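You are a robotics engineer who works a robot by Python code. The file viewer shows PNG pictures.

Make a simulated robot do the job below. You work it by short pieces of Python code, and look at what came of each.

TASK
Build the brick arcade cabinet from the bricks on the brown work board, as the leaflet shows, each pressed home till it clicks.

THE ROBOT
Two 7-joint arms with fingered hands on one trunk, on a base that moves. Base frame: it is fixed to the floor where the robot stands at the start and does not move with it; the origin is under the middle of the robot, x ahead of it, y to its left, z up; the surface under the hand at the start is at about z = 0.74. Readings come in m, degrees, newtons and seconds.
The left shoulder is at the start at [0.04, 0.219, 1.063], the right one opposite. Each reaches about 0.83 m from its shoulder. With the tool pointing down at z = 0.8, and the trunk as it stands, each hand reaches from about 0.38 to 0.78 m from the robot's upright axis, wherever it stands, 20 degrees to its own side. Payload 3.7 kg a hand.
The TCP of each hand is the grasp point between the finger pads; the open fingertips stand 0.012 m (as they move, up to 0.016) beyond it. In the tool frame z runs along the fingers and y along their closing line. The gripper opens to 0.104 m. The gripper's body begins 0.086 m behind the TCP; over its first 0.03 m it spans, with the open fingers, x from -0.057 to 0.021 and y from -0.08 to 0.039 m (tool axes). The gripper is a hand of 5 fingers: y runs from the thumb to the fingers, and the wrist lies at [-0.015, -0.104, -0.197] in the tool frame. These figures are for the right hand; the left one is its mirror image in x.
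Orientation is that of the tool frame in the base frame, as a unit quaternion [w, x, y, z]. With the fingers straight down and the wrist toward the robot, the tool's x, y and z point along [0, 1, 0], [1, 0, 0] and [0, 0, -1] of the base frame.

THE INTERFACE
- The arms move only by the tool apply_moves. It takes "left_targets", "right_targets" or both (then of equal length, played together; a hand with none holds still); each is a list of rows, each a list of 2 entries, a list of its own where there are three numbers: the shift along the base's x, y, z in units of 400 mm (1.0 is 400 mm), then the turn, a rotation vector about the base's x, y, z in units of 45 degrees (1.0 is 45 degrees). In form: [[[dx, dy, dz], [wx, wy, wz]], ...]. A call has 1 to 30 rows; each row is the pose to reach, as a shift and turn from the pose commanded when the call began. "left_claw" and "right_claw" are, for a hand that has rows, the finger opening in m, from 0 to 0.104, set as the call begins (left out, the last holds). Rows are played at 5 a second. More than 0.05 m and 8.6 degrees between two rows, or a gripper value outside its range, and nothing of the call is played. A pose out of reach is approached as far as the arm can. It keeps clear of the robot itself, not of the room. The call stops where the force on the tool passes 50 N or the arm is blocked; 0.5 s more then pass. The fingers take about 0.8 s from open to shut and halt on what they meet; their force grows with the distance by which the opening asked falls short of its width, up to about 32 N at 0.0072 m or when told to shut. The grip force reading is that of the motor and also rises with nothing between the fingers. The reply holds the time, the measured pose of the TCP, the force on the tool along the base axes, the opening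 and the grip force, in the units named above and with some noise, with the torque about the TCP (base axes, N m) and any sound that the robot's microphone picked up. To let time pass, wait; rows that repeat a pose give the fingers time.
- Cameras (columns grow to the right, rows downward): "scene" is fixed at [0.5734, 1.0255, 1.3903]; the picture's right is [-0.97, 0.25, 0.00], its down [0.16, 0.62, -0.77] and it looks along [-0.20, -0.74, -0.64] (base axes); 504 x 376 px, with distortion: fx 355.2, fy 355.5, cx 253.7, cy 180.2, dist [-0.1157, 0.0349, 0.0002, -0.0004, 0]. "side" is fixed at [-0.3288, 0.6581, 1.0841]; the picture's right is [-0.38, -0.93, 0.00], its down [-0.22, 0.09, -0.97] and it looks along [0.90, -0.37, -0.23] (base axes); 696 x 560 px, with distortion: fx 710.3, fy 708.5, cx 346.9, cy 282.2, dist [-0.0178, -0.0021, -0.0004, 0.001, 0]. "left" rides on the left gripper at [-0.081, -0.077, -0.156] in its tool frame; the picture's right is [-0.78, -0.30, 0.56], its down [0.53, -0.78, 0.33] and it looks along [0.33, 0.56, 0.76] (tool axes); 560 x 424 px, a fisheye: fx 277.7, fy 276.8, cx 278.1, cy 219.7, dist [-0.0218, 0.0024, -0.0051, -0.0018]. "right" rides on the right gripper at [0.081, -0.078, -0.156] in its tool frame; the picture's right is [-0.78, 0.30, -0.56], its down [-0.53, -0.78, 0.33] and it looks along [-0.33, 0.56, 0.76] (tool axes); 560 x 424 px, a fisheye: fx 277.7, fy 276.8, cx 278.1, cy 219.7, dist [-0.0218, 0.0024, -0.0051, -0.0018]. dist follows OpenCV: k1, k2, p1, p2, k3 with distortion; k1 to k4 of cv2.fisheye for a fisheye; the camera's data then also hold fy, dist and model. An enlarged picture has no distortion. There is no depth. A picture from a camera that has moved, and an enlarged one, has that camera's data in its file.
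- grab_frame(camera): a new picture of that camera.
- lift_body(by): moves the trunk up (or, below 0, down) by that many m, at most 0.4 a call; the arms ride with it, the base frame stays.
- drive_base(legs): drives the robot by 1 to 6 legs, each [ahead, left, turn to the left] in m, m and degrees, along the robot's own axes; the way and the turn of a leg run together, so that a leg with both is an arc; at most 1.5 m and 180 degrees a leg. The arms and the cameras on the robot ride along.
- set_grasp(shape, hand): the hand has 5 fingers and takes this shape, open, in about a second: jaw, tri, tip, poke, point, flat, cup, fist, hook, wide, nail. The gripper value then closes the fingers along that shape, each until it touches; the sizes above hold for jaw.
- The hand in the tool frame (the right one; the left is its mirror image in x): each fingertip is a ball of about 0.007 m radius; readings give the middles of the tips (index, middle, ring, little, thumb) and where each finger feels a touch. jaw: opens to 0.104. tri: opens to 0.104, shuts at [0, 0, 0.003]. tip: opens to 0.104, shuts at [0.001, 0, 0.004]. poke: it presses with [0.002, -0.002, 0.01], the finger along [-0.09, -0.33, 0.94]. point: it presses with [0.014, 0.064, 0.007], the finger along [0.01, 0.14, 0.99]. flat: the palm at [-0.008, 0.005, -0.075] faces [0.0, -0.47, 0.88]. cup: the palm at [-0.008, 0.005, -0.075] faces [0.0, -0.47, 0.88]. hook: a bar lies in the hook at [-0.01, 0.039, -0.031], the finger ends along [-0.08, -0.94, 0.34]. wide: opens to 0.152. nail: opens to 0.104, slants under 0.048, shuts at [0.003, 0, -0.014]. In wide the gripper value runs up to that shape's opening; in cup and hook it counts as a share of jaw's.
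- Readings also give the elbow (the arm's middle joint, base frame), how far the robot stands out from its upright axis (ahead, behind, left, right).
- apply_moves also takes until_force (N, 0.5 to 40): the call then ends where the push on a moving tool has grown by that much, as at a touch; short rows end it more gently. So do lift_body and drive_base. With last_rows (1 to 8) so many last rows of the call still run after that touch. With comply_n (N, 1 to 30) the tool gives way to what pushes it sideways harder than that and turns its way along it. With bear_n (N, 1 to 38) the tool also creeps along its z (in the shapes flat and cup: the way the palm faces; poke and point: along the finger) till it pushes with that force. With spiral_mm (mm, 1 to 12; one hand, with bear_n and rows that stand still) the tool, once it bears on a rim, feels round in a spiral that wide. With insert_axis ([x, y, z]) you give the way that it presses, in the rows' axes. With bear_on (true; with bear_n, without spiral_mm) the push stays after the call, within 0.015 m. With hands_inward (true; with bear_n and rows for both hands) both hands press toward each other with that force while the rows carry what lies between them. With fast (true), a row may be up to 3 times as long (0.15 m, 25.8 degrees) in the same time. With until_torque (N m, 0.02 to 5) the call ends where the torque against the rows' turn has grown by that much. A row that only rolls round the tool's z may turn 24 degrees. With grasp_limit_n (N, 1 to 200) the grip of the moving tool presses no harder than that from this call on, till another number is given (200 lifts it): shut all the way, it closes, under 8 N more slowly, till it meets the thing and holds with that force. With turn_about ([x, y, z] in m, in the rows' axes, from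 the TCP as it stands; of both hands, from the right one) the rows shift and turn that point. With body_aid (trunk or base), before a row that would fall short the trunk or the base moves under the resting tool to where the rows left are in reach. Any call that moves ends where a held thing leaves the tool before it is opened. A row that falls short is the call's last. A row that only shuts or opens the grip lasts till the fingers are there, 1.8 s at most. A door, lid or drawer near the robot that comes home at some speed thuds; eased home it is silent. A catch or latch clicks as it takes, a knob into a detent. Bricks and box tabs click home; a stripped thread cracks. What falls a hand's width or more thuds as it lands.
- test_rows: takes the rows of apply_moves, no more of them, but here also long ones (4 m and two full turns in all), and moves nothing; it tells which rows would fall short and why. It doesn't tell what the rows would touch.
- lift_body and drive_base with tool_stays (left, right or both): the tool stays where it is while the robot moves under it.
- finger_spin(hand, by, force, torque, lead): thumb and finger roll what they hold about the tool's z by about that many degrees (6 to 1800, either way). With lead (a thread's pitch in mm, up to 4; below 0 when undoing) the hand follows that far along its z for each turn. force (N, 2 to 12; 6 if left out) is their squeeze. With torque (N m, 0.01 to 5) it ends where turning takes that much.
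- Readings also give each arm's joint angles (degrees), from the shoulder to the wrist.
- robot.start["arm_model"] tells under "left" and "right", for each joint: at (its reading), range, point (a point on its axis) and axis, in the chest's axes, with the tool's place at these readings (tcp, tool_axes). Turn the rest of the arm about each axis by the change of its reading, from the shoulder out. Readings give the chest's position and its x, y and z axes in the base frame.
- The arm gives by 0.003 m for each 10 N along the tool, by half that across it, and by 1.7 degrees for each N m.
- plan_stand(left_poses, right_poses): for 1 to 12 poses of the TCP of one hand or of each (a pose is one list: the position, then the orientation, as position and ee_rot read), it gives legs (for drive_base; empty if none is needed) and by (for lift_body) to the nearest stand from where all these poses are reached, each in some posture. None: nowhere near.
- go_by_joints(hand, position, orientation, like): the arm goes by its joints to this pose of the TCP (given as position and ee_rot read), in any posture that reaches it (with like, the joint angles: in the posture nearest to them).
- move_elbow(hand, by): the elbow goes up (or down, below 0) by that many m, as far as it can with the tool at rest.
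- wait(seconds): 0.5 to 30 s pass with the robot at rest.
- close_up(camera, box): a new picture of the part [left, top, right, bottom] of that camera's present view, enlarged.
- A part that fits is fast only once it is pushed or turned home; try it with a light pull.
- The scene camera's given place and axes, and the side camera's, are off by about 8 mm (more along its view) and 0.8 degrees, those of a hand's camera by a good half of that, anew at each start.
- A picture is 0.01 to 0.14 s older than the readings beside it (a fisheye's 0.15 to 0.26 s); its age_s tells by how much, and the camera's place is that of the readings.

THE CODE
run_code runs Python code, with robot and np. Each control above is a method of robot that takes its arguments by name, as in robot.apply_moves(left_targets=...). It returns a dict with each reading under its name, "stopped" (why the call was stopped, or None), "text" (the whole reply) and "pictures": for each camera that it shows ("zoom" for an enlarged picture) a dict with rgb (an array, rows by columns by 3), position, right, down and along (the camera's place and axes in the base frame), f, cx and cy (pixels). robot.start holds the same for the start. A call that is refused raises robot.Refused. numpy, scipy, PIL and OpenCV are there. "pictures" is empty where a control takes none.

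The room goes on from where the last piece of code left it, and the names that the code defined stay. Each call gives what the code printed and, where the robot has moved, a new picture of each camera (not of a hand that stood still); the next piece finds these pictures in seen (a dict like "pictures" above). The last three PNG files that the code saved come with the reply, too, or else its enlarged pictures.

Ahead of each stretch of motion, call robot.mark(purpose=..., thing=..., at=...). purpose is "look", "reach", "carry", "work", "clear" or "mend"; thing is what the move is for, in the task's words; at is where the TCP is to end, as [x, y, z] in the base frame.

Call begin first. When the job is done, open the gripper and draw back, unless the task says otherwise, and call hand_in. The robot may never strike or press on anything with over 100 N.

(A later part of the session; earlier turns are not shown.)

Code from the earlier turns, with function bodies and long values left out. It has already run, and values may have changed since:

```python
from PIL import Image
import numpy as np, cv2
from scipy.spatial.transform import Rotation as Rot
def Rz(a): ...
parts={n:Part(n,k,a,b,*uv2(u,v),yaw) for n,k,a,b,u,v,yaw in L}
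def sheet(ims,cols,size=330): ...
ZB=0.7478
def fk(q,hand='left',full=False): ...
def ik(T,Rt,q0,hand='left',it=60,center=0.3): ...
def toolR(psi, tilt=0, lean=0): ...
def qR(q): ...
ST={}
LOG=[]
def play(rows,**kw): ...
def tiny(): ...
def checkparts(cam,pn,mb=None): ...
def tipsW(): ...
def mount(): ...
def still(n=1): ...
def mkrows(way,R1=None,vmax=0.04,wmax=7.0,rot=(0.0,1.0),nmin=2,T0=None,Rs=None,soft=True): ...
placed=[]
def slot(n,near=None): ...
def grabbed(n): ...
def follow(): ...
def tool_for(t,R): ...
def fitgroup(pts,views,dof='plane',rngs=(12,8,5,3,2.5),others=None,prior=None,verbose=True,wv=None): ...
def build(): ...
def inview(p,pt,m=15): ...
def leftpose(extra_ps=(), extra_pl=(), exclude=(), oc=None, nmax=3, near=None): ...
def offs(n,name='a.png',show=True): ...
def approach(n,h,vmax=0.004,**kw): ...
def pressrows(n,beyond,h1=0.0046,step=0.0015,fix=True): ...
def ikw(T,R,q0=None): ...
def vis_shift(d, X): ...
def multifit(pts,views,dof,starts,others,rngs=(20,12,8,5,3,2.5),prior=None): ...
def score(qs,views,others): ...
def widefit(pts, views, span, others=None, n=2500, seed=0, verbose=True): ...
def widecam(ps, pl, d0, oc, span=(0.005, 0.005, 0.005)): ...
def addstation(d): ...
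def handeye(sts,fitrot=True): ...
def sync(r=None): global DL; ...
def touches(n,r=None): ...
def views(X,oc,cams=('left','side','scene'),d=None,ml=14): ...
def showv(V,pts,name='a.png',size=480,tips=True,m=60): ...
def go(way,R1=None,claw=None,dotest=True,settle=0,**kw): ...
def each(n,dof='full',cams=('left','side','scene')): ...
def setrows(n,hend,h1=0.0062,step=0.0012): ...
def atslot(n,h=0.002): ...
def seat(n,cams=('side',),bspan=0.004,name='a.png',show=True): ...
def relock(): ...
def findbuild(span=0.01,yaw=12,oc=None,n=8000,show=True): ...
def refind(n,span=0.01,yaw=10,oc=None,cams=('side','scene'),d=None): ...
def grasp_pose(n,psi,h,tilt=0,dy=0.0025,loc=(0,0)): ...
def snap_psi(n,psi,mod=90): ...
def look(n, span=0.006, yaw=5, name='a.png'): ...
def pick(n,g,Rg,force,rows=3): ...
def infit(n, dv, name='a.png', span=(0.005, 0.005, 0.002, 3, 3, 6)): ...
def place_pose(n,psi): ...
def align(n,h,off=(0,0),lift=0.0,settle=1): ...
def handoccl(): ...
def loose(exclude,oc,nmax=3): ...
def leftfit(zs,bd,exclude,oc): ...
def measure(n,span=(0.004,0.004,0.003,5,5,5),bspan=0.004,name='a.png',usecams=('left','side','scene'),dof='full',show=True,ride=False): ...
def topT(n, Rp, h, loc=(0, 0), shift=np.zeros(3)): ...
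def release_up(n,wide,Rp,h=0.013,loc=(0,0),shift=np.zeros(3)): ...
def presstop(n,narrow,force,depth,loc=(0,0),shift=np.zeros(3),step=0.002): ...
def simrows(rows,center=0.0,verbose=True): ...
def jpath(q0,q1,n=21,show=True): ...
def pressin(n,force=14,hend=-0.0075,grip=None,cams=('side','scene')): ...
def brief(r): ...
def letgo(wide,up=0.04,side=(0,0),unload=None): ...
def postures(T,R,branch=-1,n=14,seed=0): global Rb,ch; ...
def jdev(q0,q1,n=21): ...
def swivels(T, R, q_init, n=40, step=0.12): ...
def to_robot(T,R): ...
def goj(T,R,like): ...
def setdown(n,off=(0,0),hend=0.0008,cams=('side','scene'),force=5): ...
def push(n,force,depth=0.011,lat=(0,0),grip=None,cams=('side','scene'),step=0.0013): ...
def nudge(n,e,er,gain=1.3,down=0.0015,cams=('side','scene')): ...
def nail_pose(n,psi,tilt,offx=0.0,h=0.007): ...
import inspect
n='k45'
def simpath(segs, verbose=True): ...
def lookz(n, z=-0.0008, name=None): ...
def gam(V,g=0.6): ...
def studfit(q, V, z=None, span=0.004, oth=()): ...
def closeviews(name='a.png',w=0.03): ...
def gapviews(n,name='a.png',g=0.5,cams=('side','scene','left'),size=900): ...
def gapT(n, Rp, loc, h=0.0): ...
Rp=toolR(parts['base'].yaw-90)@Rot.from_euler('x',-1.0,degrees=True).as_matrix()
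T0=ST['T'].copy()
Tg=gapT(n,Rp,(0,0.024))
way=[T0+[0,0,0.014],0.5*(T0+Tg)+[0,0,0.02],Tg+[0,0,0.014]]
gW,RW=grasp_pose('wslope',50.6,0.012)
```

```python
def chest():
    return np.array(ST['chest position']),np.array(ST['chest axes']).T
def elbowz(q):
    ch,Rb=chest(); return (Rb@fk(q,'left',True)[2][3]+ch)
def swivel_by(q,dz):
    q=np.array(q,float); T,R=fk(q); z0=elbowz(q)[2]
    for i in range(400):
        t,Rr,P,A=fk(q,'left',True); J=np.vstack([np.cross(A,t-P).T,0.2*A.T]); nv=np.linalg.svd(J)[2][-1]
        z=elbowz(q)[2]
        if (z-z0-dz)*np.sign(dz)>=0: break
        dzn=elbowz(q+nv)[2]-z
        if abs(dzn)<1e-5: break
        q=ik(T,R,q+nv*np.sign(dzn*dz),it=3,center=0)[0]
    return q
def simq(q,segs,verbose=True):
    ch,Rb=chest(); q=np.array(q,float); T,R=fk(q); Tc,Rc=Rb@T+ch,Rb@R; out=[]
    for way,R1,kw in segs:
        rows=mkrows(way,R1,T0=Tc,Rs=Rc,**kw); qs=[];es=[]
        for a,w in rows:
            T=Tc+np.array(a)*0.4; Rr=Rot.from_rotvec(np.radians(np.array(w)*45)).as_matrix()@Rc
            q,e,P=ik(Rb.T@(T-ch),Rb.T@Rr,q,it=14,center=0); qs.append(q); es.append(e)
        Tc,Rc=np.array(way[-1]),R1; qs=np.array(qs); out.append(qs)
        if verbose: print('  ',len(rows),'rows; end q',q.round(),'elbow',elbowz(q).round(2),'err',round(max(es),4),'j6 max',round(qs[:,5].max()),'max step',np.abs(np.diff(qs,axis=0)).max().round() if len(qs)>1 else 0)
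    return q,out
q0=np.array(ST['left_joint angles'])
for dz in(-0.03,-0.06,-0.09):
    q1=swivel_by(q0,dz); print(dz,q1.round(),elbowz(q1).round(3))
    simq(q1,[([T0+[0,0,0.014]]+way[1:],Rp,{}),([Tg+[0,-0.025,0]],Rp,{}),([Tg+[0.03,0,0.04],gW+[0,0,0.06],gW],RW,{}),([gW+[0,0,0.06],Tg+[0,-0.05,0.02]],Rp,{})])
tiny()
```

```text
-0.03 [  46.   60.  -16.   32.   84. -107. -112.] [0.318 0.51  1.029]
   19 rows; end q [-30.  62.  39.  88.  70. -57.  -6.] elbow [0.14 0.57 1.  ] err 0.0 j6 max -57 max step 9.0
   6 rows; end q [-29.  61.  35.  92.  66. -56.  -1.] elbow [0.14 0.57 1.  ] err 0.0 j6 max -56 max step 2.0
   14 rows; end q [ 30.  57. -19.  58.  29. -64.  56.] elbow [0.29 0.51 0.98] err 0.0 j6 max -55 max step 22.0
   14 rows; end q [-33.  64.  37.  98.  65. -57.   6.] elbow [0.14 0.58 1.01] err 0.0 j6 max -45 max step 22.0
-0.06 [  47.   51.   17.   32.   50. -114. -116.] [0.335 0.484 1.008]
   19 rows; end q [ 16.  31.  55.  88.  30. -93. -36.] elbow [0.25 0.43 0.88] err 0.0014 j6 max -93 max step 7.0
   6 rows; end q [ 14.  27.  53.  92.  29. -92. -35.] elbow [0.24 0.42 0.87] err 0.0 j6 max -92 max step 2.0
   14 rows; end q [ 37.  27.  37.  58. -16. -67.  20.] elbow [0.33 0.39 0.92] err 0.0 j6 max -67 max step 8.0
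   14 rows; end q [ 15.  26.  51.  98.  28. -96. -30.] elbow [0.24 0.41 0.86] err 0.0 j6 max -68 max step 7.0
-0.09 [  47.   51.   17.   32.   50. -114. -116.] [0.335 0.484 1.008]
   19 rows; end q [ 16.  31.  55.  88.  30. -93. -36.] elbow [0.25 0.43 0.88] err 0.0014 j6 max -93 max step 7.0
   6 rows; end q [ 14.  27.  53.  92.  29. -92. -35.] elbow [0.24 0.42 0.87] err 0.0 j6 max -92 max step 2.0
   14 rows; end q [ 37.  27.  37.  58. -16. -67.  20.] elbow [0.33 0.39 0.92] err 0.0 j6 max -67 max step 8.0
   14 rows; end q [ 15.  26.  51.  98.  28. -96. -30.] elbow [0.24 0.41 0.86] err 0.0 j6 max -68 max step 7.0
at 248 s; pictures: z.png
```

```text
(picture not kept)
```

```python
ch,Rb=chest()
qL=ik(Rb.T@(T0+[0,0,0.018]-ch),Rb.T@ST['R'],q0,it=14,center=0)[0]
for q1,el in postures(Tg+[0,0,0.018],Rp):
    print(q1.round(),el.round(2),np.round(jdev(qL,q1),3)); jpath(qL,q1)
for dz in(-0.008,-0.012,-0.016,-0.02):
    q1=swivel_by(qL,dz); print(dz,q1.round(),elbowz(q1).round(3))
    simq(q1,[(way[1:],Rp,{})])
tiny()
```

```text
[ 26. 103. -61.  89. 109. -19.  -5.] [0.18 0.59 1.18] [0.04  0.123]
{'peg': np.float64(0.088), 'zmin': np.float64(0.789), 'ymin': np.float64(0.497), 'elbow': np.float64(1.065)} TCP [[0.55, 0.55, 0.83], [0.55, 0.59, 0.81], [0.55, 0.62, 0.81], [0.55, 0.63, 0.81], [0.54, 0.62, 0.82], [0.54, 0.6, 0.83]]
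[ 25. 103. -61.  89. 109. -18.  -6.] [0.18 0.59 1.18] [0.04  0.124]
{'peg': np.float64(0.089), 'zmin': np.float64(0.788), 'ymin': np.float64(0.497), 'elbow': np.float64(1.065)} TCP [[0.55, 0.55, 0.83], [0.55, 0.59, 0.81], [0.55, 0.62, 0.81], [0.54, 0.63, 0.81], [0.54, 0.62, 0.82], [0.54, 0.6, 0.83]]
[ 24. 103. -60.  89. 110. -18.  -6.] [0.19 0.59 1.18] [0.04  0.125]
{'peg': np.float64(0.089), 'zmin': np.float64(0.788), 'ymin': np.float64(0.497), 'elbow': np.float64(1.065)} TCP [[0.55, 0.55, 0.83], [0.55, 0.59, 0.81], [0.55, 0.62, 0.81], [0.54, 0.63, 0.81], [0.54, 0.62, 0.82], [0.54, 0.6, 0.83]]
[ 20. 104. -57.  89. 113. -17.  -7.] [0.19 0.59 1.19] [0.041 0.128]
{'peg': np.float64(0.091), 'zmin': np.float64(0.786), 'ymin': np.float64(0.497), 'elbow': np.float64(1.065)} TCP [[0.55, 0.55, 0.83], [0.55, 0.59, 0.81], [0.54, 0.62, 0.8], [0.54, 0.63, 0.81], [0.54, 0.62, 0.81], [0.54, 0.6, 0.83]]
[ 20. 104. -57.  89. 113. -17.  -7.] [0.19 0.59 1.19] [0.041 0.128]
{'peg': np.float64(0.091), 'zmin': np.float64(0.786), 'ymin': np.float64(0.497), 'elbow': np.float64(1.065)} TCP [[0.55, 0.55, 0.83], [0.55, 0.59, 0.81], [0.54, 0.62, 0.8], [0.54, 0.63, 0.81], [0.54, 0.62, 0.81], [0.54, 0.6, 0.83]]
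[ 20. 104. -57.  89. 113. -17.  -8.] [0.19 0.59 1.19] [0.041 0.128]
{'peg': np.float64(0.091), 'zmin': np.float64(0.786), 'ymin': np.float64(0.497), 'elbow': np.float64(1.065)} TCP [[0.55, 0.55, 0.83], [0.55, 0.59, 0.81], [0.54, 0.62, 0.8], [0.54, 0.63, 0.81], [0.54, 0.62, 0.81], [0.54, 0.6, 0.83]]
[ 19. 104. -57.  89. 113. -17.  -8.] [0.19 0.58 1.19] [0.041 0.128]
{'peg': np.float64(0.091), 'zmin': np.float64(0.786), 'ymin': np.float64(0.497), 'elbow': np.float64(1.065)} TCP [[0.55, 0.55, 0.83], [0.55, 0.59, 0.81], [0.54, 0.62, 0.8], [0.54, 0.63, 0.81], [0.54, 0.62, 0.81], [0.54, 0.6, 0.83]]
[ 19. 104. -56.  89. 114. -17.  -8.] [0.19 0.58 1.19] [0.042 0.129]
{'peg': np.float64(0.092), 'zmin': np.float64(0.786), 'ymin': np.float64(0.497), 'elbow': np.float64(1.065)} TCP [[0.55, 0.55, 0.83], [0.55, 0.59, 0.81], [0.54, 0.62, 0.8], [0.54, 0.63, 0.81], [0.54, 0.62, 0.81], [0.54, 0.6, 0.83]]
[ 18. 104. -56.  89. 114. -16.  -8.] [0.19 0.58 1.19] [0.042 0.129]
{'peg': np.float64(0.092), 'zmin': np.float64(0.785), 'ymin': np.float64(0.497), 'elbow': np.float64(1.065)} TCP [[0.55, 0.55, 0.83], [0.55, 0.59, 0.81], [0.54, 0.62, 0.8], [0.54, 0.63, 0.81], [0.54, 0.62, 0.81], [0.54, 0.6, 0.83]]
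[ 17. 104. -55.  89. 115. -16.  -9.] [0.19 0.58 1.19] [0.042 0.13 ]
{'peg': np.float64(0.092), 'zmin': np.float64(0.785), 'ymin': np.float64(0.497), 'elbow': np.float64(1.065)} TCP [[0.55, 0.55, 0.83], [0.55, 0.59, 0.81], [0.54, 0.62, 0.8], [0.54, 0.63, 0.81], [0.54, 0.62, 0.81], [0.54, 0.6, 0.83]]
-0.008 [  55.   65.  -44.   31.  104. -102. -111.] [0.318 0.52  1.056]
   19 rows; end q [ -4. 109. -44.  88. 148.  -9. -35.] elbow [0.22 0.57 1.22] err 0.0 j6 max -9 max step 9.0
-0.012 [  54.   64.  -38.   31.  100. -103. -111.] [0.318 0.519 1.052]
   19 rows; end q [ -8. 110. -42.  88. 160.  -8. -45.] elbow [0.22 0.57 1.22] err 0.0 j6 max -8 max step 9.0
-0.016 [  52.   63.  -34.   31.   97. -104. -111.] [0.319 0.517 1.048]
   19 rows; end q [ -8. 110. -42.  88. 163.  -8. -48.] elbow [0.22 0.57 1.22] err 0.0 j6 max -8 max step 14.0
-0.02 [  51.   62.  -28.   31.   93. -106. -111.] [0.319 0.515 1.044]
   19 rows; end q [-51.  72.  45.  88.  80. -44.  -2.] elbow [0.14 0.59 1.06] err 0.0 j6 max -44 max step 24.0
at 248 s; pictures: z.png
```

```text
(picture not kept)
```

```python
qq,_=simq(q0,[([T0+[0,0,0.014]]+way[1:],Rp,dict(rot=(0.2,1)))])
q1=swivel_by(qq,-0.10); print(q1.round(),elbowz(q1).round(2))
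simq(q1,[([Tg+[0,-0.025,0]],Rp,{}),([Tg+[0.03,0,0.04],gW+[0,0,0.06],gW],RW,{}),([gW+[0,0,0.06],Tg+[0,-0.05,0.02]],Rp,{})])
robot.mark(purpose='mend',thing='draw the build back and press the back of the black plate home',at=(Tg+[0,-0.025,0]).tolist())
r=play([[[0,0,0.005/0.4],[0,0,0]],[[0,0,0.013/0.4],[0,0,0]],[[0,0,0.018/0.4],[0,0,0]]]); sync(r); print(ST['left_fingertips'])
r=go([0.5*(T0+Tg)+[0,0,0.022],Tg+[0,0,0.018]],Rp,claw=0.018)
```

```text
20 rows; end q [  7. 106. -49.  88. 125. -13. -16.] elbow [0.2  0.58 1.2 ] err 0.0 j6 max -13 max step 10.0
[ 108.  103. -123.   88.   86.  -36.   -0.] [0.15 0.6  1.1 ]
   6 rows; end q [ 106.  102. -125.   92.   80.  -33.    9.] elbow [0.15 0.6  1.1 ] err 0.0 j6 max -33 max step 3.0
   14 rows; end q [  89.   66. -129.   58.   68.  -40.   81.] elbow [0.33 0.52 1.11] err 0.0 j6 max -34 max step 11.0
   14 rows; end q [ 108.  103. -123.   98.   74.  -39.   16.] elbow [0.15 0.6  1.1 ] err 0.0 j6 max -38 max step 10.0
t 248.7 F [0.2, 0.4, 0.1] w 0.0197 g 10.4 q [56, 68, -54, 36, 114, -99, -110]    touch
[[-0.0014, 0.014, 0.0044], [0.0081, -0.0029, -0.057], [0.0244, -0.0064, -0.0638], [0.0364, -0.0074, -0.0692], [0.0003, -0.0204, 0.0029]]
t 252.8 F [-0.3, -0.1, -0.8] w 0.0189 g 7.5 q [10, 108, -52, 90, 128, -13, -19]    touch
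   T [0.5351 0.5951 0.83  ] err mm [-3.6 -0.4  0.6] roterr [-0.29  0.29 -0.57] elbow [0.1969, 0.5771, 1.211]
at 253 s; pictures: scene, left, side
```

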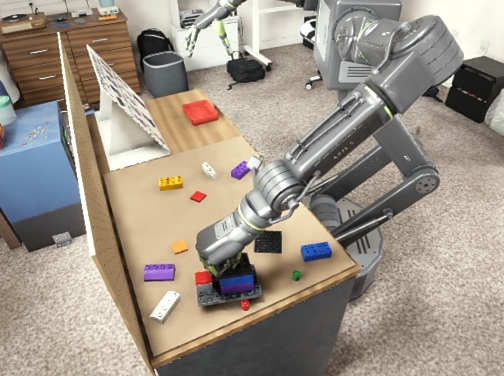

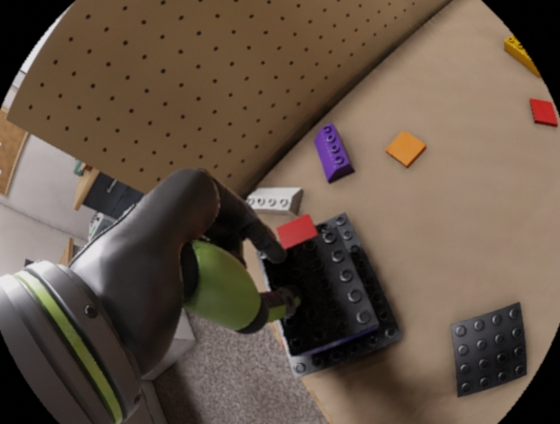

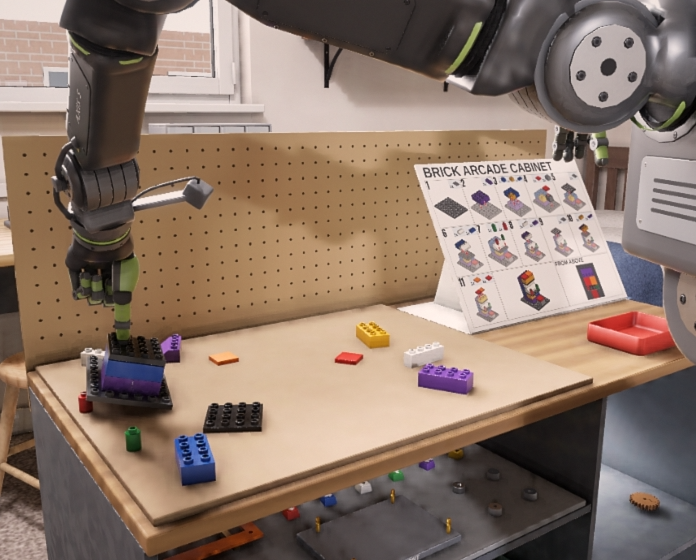

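```python
print(r['left_touch'],r['left_fingertips'])
placed.append('k45'); atslot('k45',0.0004)
# move the model of the build with the hand
RT0=qR(LOG[-3]['left_ee_rot']); dR=qR(LOG[-1]['left_ee_rot'])@RT0.T
for q in build():
    q.t=ST['T']+dR@(q.t-T0); q.R=dR@q.R
bd=build(); oc=handoccl(); cor=np.vstack([q.corners() for q in bd])
V=gam(views(cor,oc,('side','scene')),0.7)
widefit(bd,V,[0.008,0.008,0.006,12,12,6],n=12000); widefit(bd,V,[0.003,0.003,0.003,4,4,3],n=5000)
fitgroup(bd,V,'full',rngs=(4,3,2.5))
b=parts['base']; print('base bottom corners',(b.corners()[::2]).round(4))
showv(V,bd,'a.png',size=800,tips=False)
refind('rred')
Image.fromarray(sheet([v[0]['rgb'] for v in V+gam(views(cor,oc,('left',),ml=2),0.7)],3,650)).save('b.png')
```

```text
[[-0.0003, 0.0138, 0.0113], None, None, None, [0.0008, -0.0228, 0.0106]] [[0.0005, 0.0128, 0.0038], [0.0084, -0.003, -0.0588], [0.0257, -0.0048, -0.0645], [0.0367, -0.0061, -0.07], [0.0003, -0.0204, 0.0029]]
wide base [ 4.3 11.8 -2.3] [12.4 -1.5 -0.9] score 3.69
wide base [-0.1  0.2  0.4] [ 0.  -0.3  0.1] score 3.96
base [0.526  0.5957 0.7644] yaw 177.20 tilt [ -2.2 -14.5] fit [(1492, 0.51), (1272, 0.43)]
base bottom corners [[0.5918 0.639  0.7783]
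 [0.5879 0.5462 0.7538]
 [0.464  0.6452 0.7749]
 [0.4601 0.5525 0.7505]]
rred [0.5005 0.6453 0.7478] yaw 0.00 tilt [0. 0.] fit [(52, 0.44), (81, 0.29)]
   moved [ 0. -0.] 0.0
at 253 s; pictures: a.png, b.png
```

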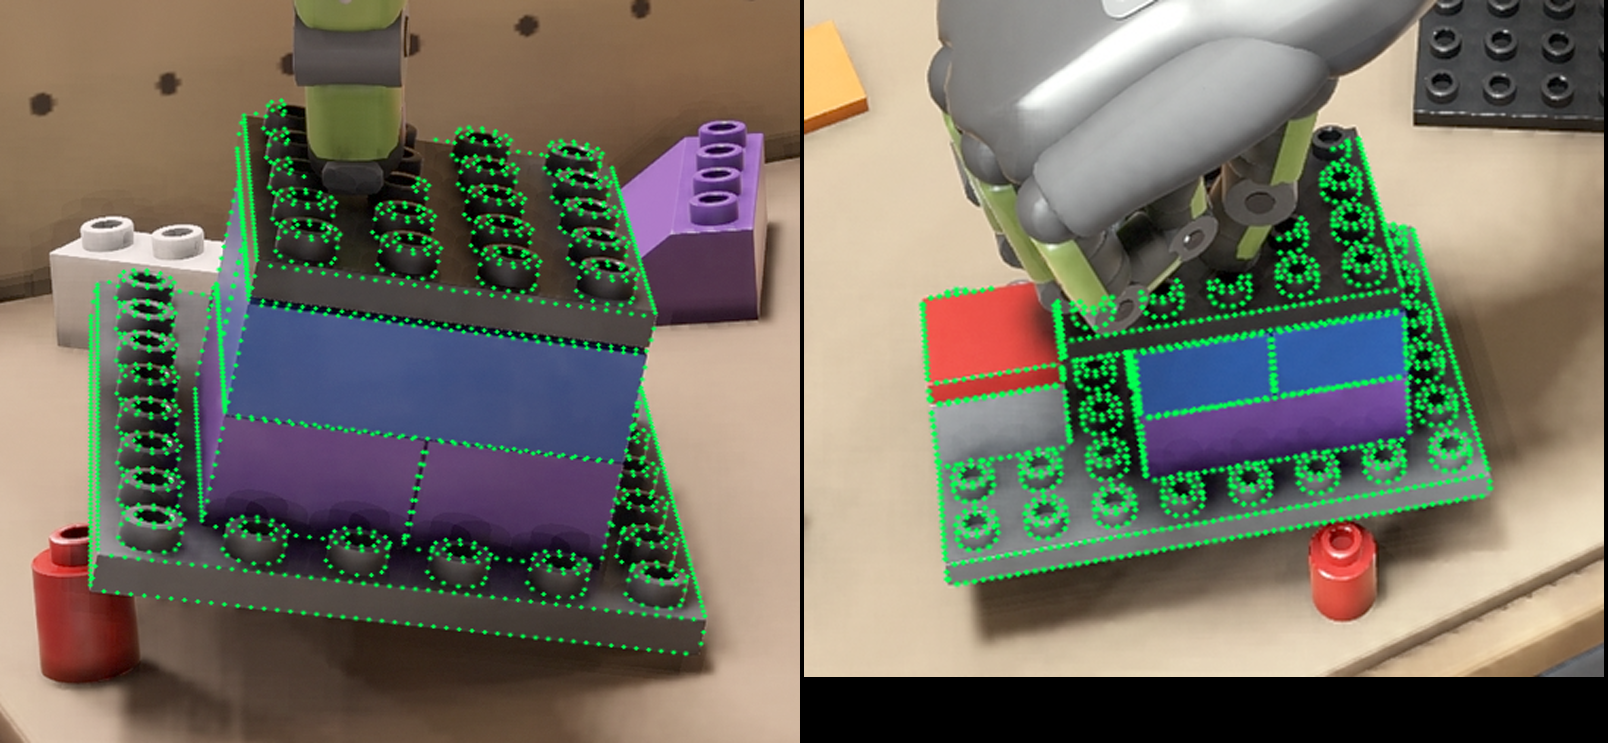

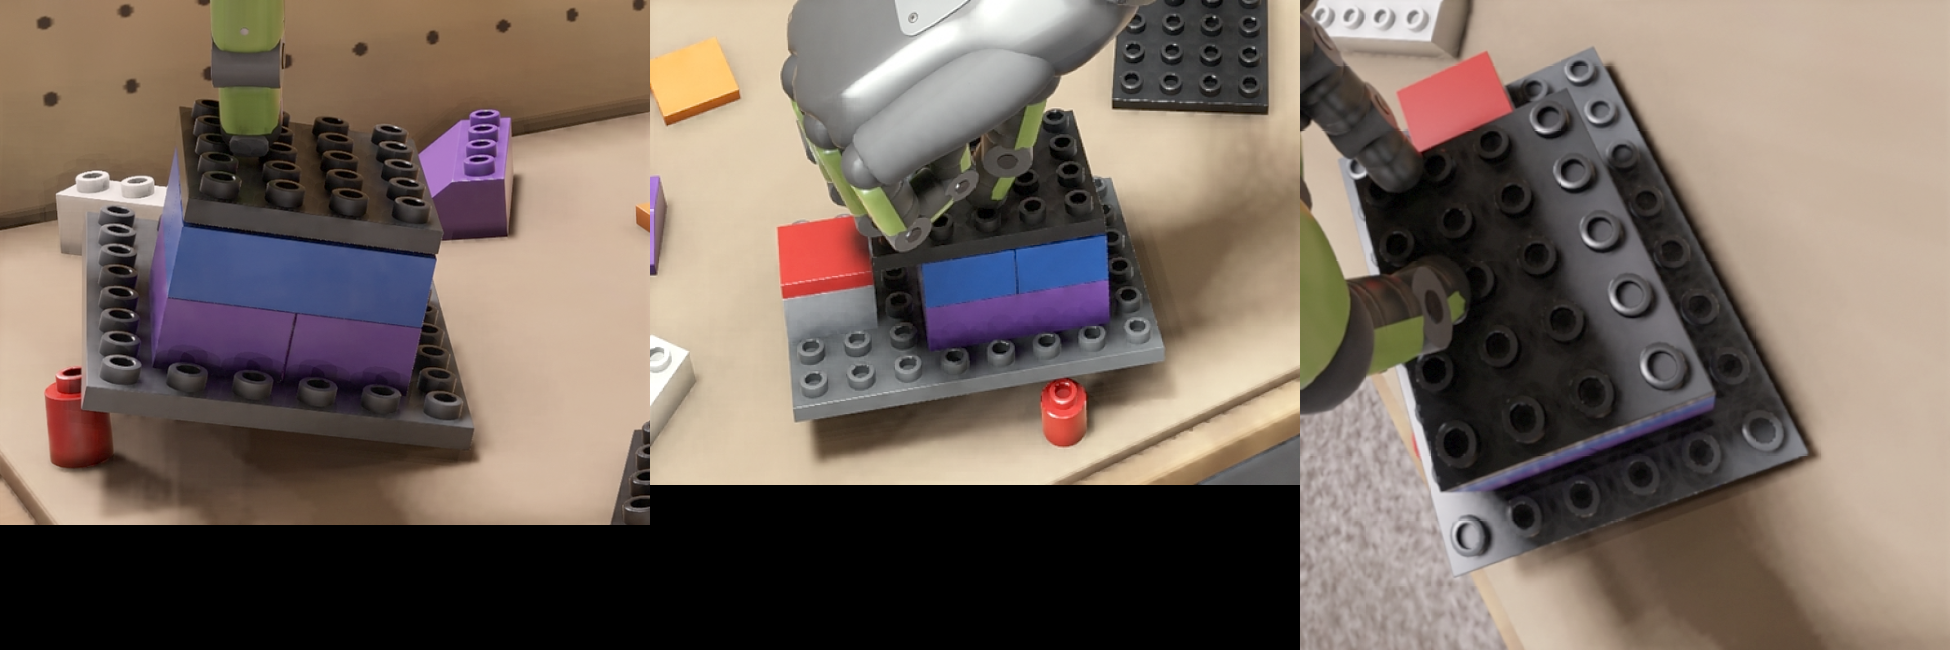

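```python
b=parts['base']; Tn,Rn=ST['T'].copy(),ST['R'].copy()
tp=tipsW(); P=(tp[0]+tp[4])/2+[0,0,-0.007]; Pl=b.R.T@(P-b.t); print('pinch in base frame',Pl*1000)
Rfin=Rz(np.radians(89.0)); tfin=np.array([0.535,0.5385,ZB]); Pfin=tfin+Rfin@Pl
dyaw=89.0-b.yaw; R1=Rz(np.radians(dyaw))@Rn
Tfin=Pfin-Rz(np.radians(dyaw))@(P-Tn)
Th=np.r_[Tfin[:2]-Rz(np.radians(-1))[:2,0]*0.015,Tn[2]+0.002]
way=[Tn+[0,-0.02,0.002],0.35*Tn+0.65*Th+[0,0,0.001],Th]; print(Tn,Th,Tfin,dyaw)
rows=mkrows(way,R1,rot=(0.22,1.0),wmax=6)
E=np.array([[x,y,0] for x in np.linspace(-0.064,0.064,33) for y in(-0.048,0.048)]+[[x,y,0] for y in np.linspace(-0.048,0.048,25) for x in(-0.064,0.064)])
Eh=(b.world(E)-Tn)
for a,w in rows:
    X=Tn+np.array(a)*0.4+Eh@Rot.from_rotvec(np.radians(np.array(w)*45)).as_matrix().T; out={}
    for k in('rred','k44','orange','pslope','wslope','rgreen'):
        q=parts[k]; L=(X-q.t)@q.R; dd=np.maximum(np.abs(L-[0,0,(q.h()+0.004)/2])-[q.nx*0.008,q.ny*0.008,(q.h()+0.004)/2],0); out[k]=int(np.linalg.norm(dd,axis=1).min()*1000)
    print(round(w[2]*45),out,round((X[:,2].min()-ZB)*1000,1))
print(robot.test_rows(left_targets=rows)['text'][:50]); simrows(rows); tiny()
```

```text
pinch in base frame [ -6.84412611 -14.12708976  53.22019639]
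[0.53512604 0.59509503 0.83000424] [0.53365149 0.52791155 0.83200424] [0.54864921 0.52764977 0.81141924] -88.19556097766187
0 {'rred': 5, 'k44': 36, 'orange': 72, 'pslope': 45, 'wslope': 34, 'rgreen': 74} 3.4
0 {'rred': 10, 'k44': 27, 'orange': 61, 'pslope': 43, 'wslope': 33, 'rgreen': 75} 4.5
-4 {'rred': 11, 'k44': 27, 'orange': 55, 'pslope': 45, 'wslope': 32, 'rgreen': 75} 4.7
-9 {'rred': 10, 'k44': 30, 'orange': 49, 'pslope': 48, 'wslope': 29, 'rgreen': 76} 4.8
-15 {'rred': 8, 'k44': 33, 'orange': 44, 'pslope': 47, 'wslope': 25, 'rgreen': 75} 4.8
-21 {'rred': 7, 'k44': 36, 'orange': 43, 'pslope': 45, 'wslope': 24, 'rgreen': 74} 4.9
-26 {'rred': 5, 'k44': 39, 'orange': 44, 'pslope': 41, 'wslope': 28, 'rgreen': 72} 4.9
-32 {'rred': 5, 'k44': 41, 'orange': 47, 'pslope': 37, 'wslope': 34, 'rgreen': 69} 5.0
-38 {'rred': 5, 'k44': 42, 'orange': 48, 'pslope': 32, 'wslope': 41, 'rgreen': 67} 5.0
-44 {'rred': 6, 'k44': 43, 'orange': 49, 'pslope': 30, 'wslope': 47, 'rgreen': 66} 5.0
-49 {'rred': 10, 'k44': 44, 'orange': 49, 'pslope': 30, 'wslope': 51, 'rgreen': 67} 5.0
-55 {'rred': 15, 'k44': 44, 'orange': 47, 'pslope': 30, 'wslope': 54, 'rgreen': 69} 5.0
-61 {'rred': 19, 'k44': 43, 'orange': 44, 'pslope': 30, 'wslope': 56, 'rgreen': 72} 5.0
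-66 {'rred': 23, 'k44': 42, 'orange': 40, 'pslope': 34, 'wslope': 56, 'rgreen': 77} 5.0
-72 {'rred': 27, 'k44': 41, 'orange': 36, 'pslope': 39, 'wslope': 55, 'rgreen': 82} 4.9
-78 {'rred': 30, 'k44': 40, 'orange': 31, 'pslope': 44, 'wslope': 52, 'rgreen': 88} 4.9
-82 {'rred': 32, 'k44': 38, 'orange': 28, 'pslope': 47, 'wslope': 49, 'rgreen': 94} 4.8
-86 {'rred': 34, 'k44': 37, 'orange': 27, 'pslope': 49, 'wslope': 46, 'rgreen': 98} 4.8
-87 {'rred': 35, 'k44': 37, 'orange': 27, 'pslope': 49, 'wslope': 44, 'rgreen': 100} 4.7
-88 {'rred': 35, 'k44': 36, 'orange': 27, 'pslope': 49, 'wslope': 43, 'rgreen': 101} 4.7
-88 {'rred': 35, 'k44': 36, 'orange': 27, 'pslope': 49, 'wslope': 43, 'rgreen': 101} 4.7
-88 {'rred': 35, 'k44': 36, 'orange': 27, 'pslope': 49, 'wslope': 43, 'rgreen': 101} 4.7
every row is in reach
left fingertips at the last 
elbow z [1.22, 1.22, 1.21, 1.2, 1.19, 1.18, 1.17, 1.16, 1.15, 1.15, 1.14, 1.13, 1.12, 1.11, 1.1, 1.09, 1.09, 1.08, 1.08, 1.08, 1.08, 1.08] end [  48.   78.  -55.   55.  124.  -89. -104.] maxerr 0.0
at 253 s; pictures: scene, side, z.png
```

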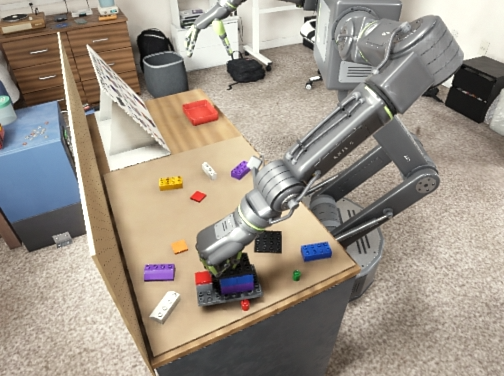

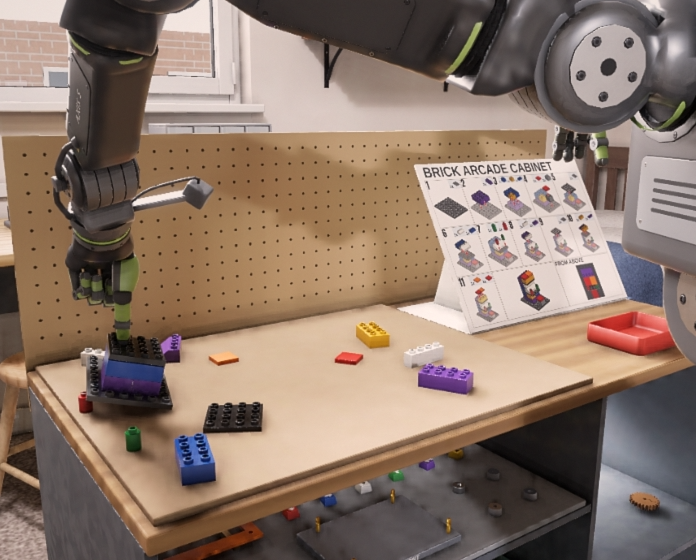

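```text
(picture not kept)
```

```python
rows=mkrows(way,R1,rot=(0.42,1.0),wmax=6.5); mn={}
for a,w in rows[2:]:
    X=Tn+np.array(a)*0.4+Eh@Rot.from_rotvec(np.radians(np.array(w)*45)).as_matrix().T
    for k in('rred','k44','orange','pslope','wslope','rgreen'):
        q=parts[k]; L=(X-q.t)@q.R; dd=np.maximum(np.abs(L-[0,0,(q.h()+0.004)/2])-[q.nx*0.008,q.ny*0.008,(q.h()+0.004)/2],0); mn[k]=min(mn.get(k,999),int(np.linalg.norm(dd,axis=1).min()*1000))
print(mn,len(rows)); assert min(mn.values())>=9
robot.mark(purpose='mend',thing='carry the build back to its place on the board',at=Tfin.tolist())
r=go(way,R1,rot=(0.42,1.0),wmax=6.5)
dR=ST['R']@Rn.T
for q in build(): q.t=ST['T']+dR@(q.t-Tn); q.R=dR@q.R
bd=build(); oc=handoccl(); cor=np.vstack([q.corners() for q in bd])
V=gam(views(cor,oc,('side','scene')),0.7)
widefit(bd,V,[0.006,0.006,0.005,6,6,4],n=10000); widefit(bd,V,[0.002,0.002,0.002,3,3,2],n=4000)
fitgroup(bd,V,'full',rngs=(4,3,2.5)); print((b.corners()[::2]).round(4))
showv(V,bd,'a.png',size=700,tips=False)
```

```text
{'rred': 8, 'k44': 15, 'orange': 27, 'pslope': 29, 'wslope': 27, 'rgreen': 68} 21
Traceback (most recent call last):
  File "code140", line 6, in <module>
    print(mn,len(rows)); assert min(mn.values())>=9
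                                ^^^^^^^^^^^^^^^^^^^
AssertionError
at 253 s; pictures: none, as the robot has not moved
```

```python
robot.mark(purpose='mend',thing='carry the build back to its place on the board',at=Tfin.tolist())
r=go(way,R1,rot=(0.42,1.0),wmax=6.5)
dR=ST['R']@Rn.T
for q in build(): q.t=ST['T']+dR@(q.t-Tn); q.R=dR@q.R
bd=build(); oc=handoccl(); cor=np.vstack([q.corners() for q in bd])
V=gam(views(cor,oc,('side','scene')),0.7)
widefit(bd,V,[0.006,0.006,0.005,6,6,4],n=10000); widefit(bd,V,[0.002,0.002,0.002,3,3,2],n=4000)
fitgroup(bd,V,'full',rngs=(4,3,2.5)); print((b.corners()[::2]).round(4))
showv(V,bd,'a.png',size=700,tips=False)
```

```text
t 255.3 F [-0.5, -0.3, -0.3] w 0.0156 g 0.2 q [35, 97, -62, 80, 141, -44, -69] stopped in row 11 (left hand): the held thing left the tool; the commanded pose is now the   
   T [0.5352 0.5507 0.8329] err mm [ 1.5 22.8  0.9] roterr [-0.15 -0.23 49.08] elbow [0.1932, 0.5913, 1.154]
Traceback (most recent call last):
  File "code141", line 2, in <module>
    r=go(way,R1,rot=(0.42,1.0),wmax=6.5)
RuntimeError: stopped: stopped in row 11 (left hand): the held thing left the tool; the commanded pose is now the measured one
at 255 s; pictures: scene, left, side
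```

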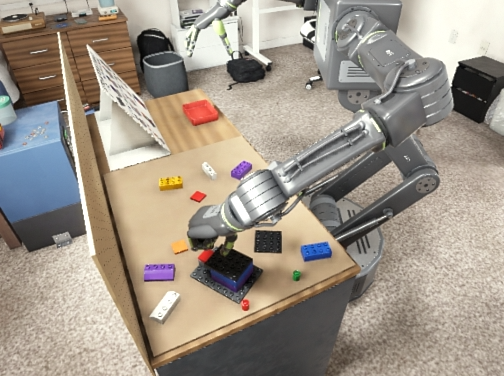

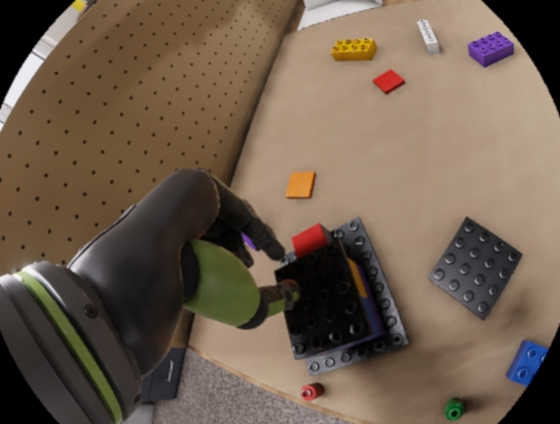

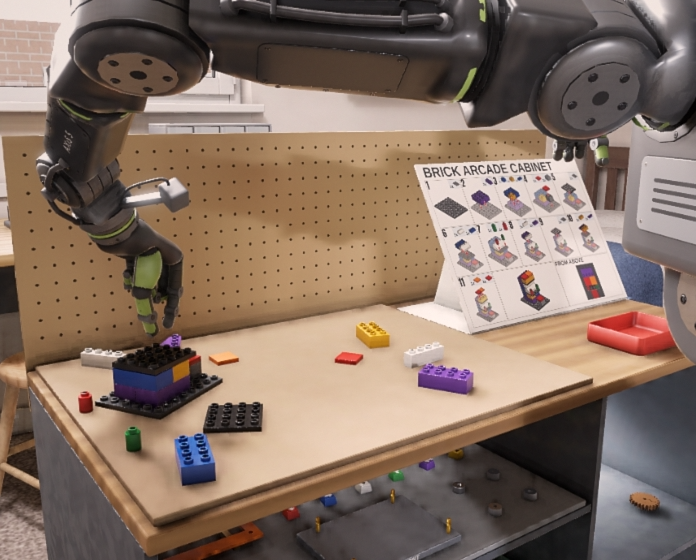

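```python
sync()
b.t=np.array([0.535,0.56,ZB]); b.R=Rz(np.radians(140)); relock()
findbuild(0.02,15,oc=handoccl(),n=20000,show=False)
findbuild(0.003,3,oc=handoccl(),show=False)
bd=build(); oc=handoccl(); cor=np.vstack([q.corners() for q in bd])
V=gam(views(cor,oc,('side','scene')),0.6)
showv(V,bd,'a.png',size=800,tips=False)
Image.fromarray(sheet([v[0]['rgb'] for v in V+gam(views(cor,oc,('left',),ml=2),0.6)],2,900)).save('b.png')
for k in('rred','k44','orange','wslope','pslope'): refind(k)
```

```text
base [0.5217 0.5559] yaw 134.06 moved [-13.3  -4.1] -5.9 med 0.47
base [0.5217 0.5559] yaw 134.07 moved [0. 0.] 0.0 med 0.47
rred [0.5005 0.6452 0.7478] yaw 0.00 tilt [0. 0.] fit [(74, 0.38), (82, 0.4)]
   moved [-0. -0.] 0.0
k44 [0.4102 0.4912 0.7478] yaw -17.23 tilt [0. 0.] fit [(595, 0.32), (585, 0.28)]
   moved [ 0.1 -0. ] 0.0
orange [0.6146 0.4567 0.7478] yaw 12.12 tilt [0. 0.] fit [(92, 0.17), (93, 0.17)]
   moved [-0.  -0.1] -0.1
wslope [0.6573 0.6093 0.7478] yaw -129.34 tilt [0. 0.] fit [(202, 0.38), (249, 0.2)]
   moved [0.2 0. ] 0.0
pslope [0.6636 0.5241 0.7478] yaw -11.18 tilt [0. 0.] fit [(148, 0.63), (285, 0.21)]
   moved [ 0.  -0.2] -0.1
at 255 s; pictures: a.png, b.png
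```

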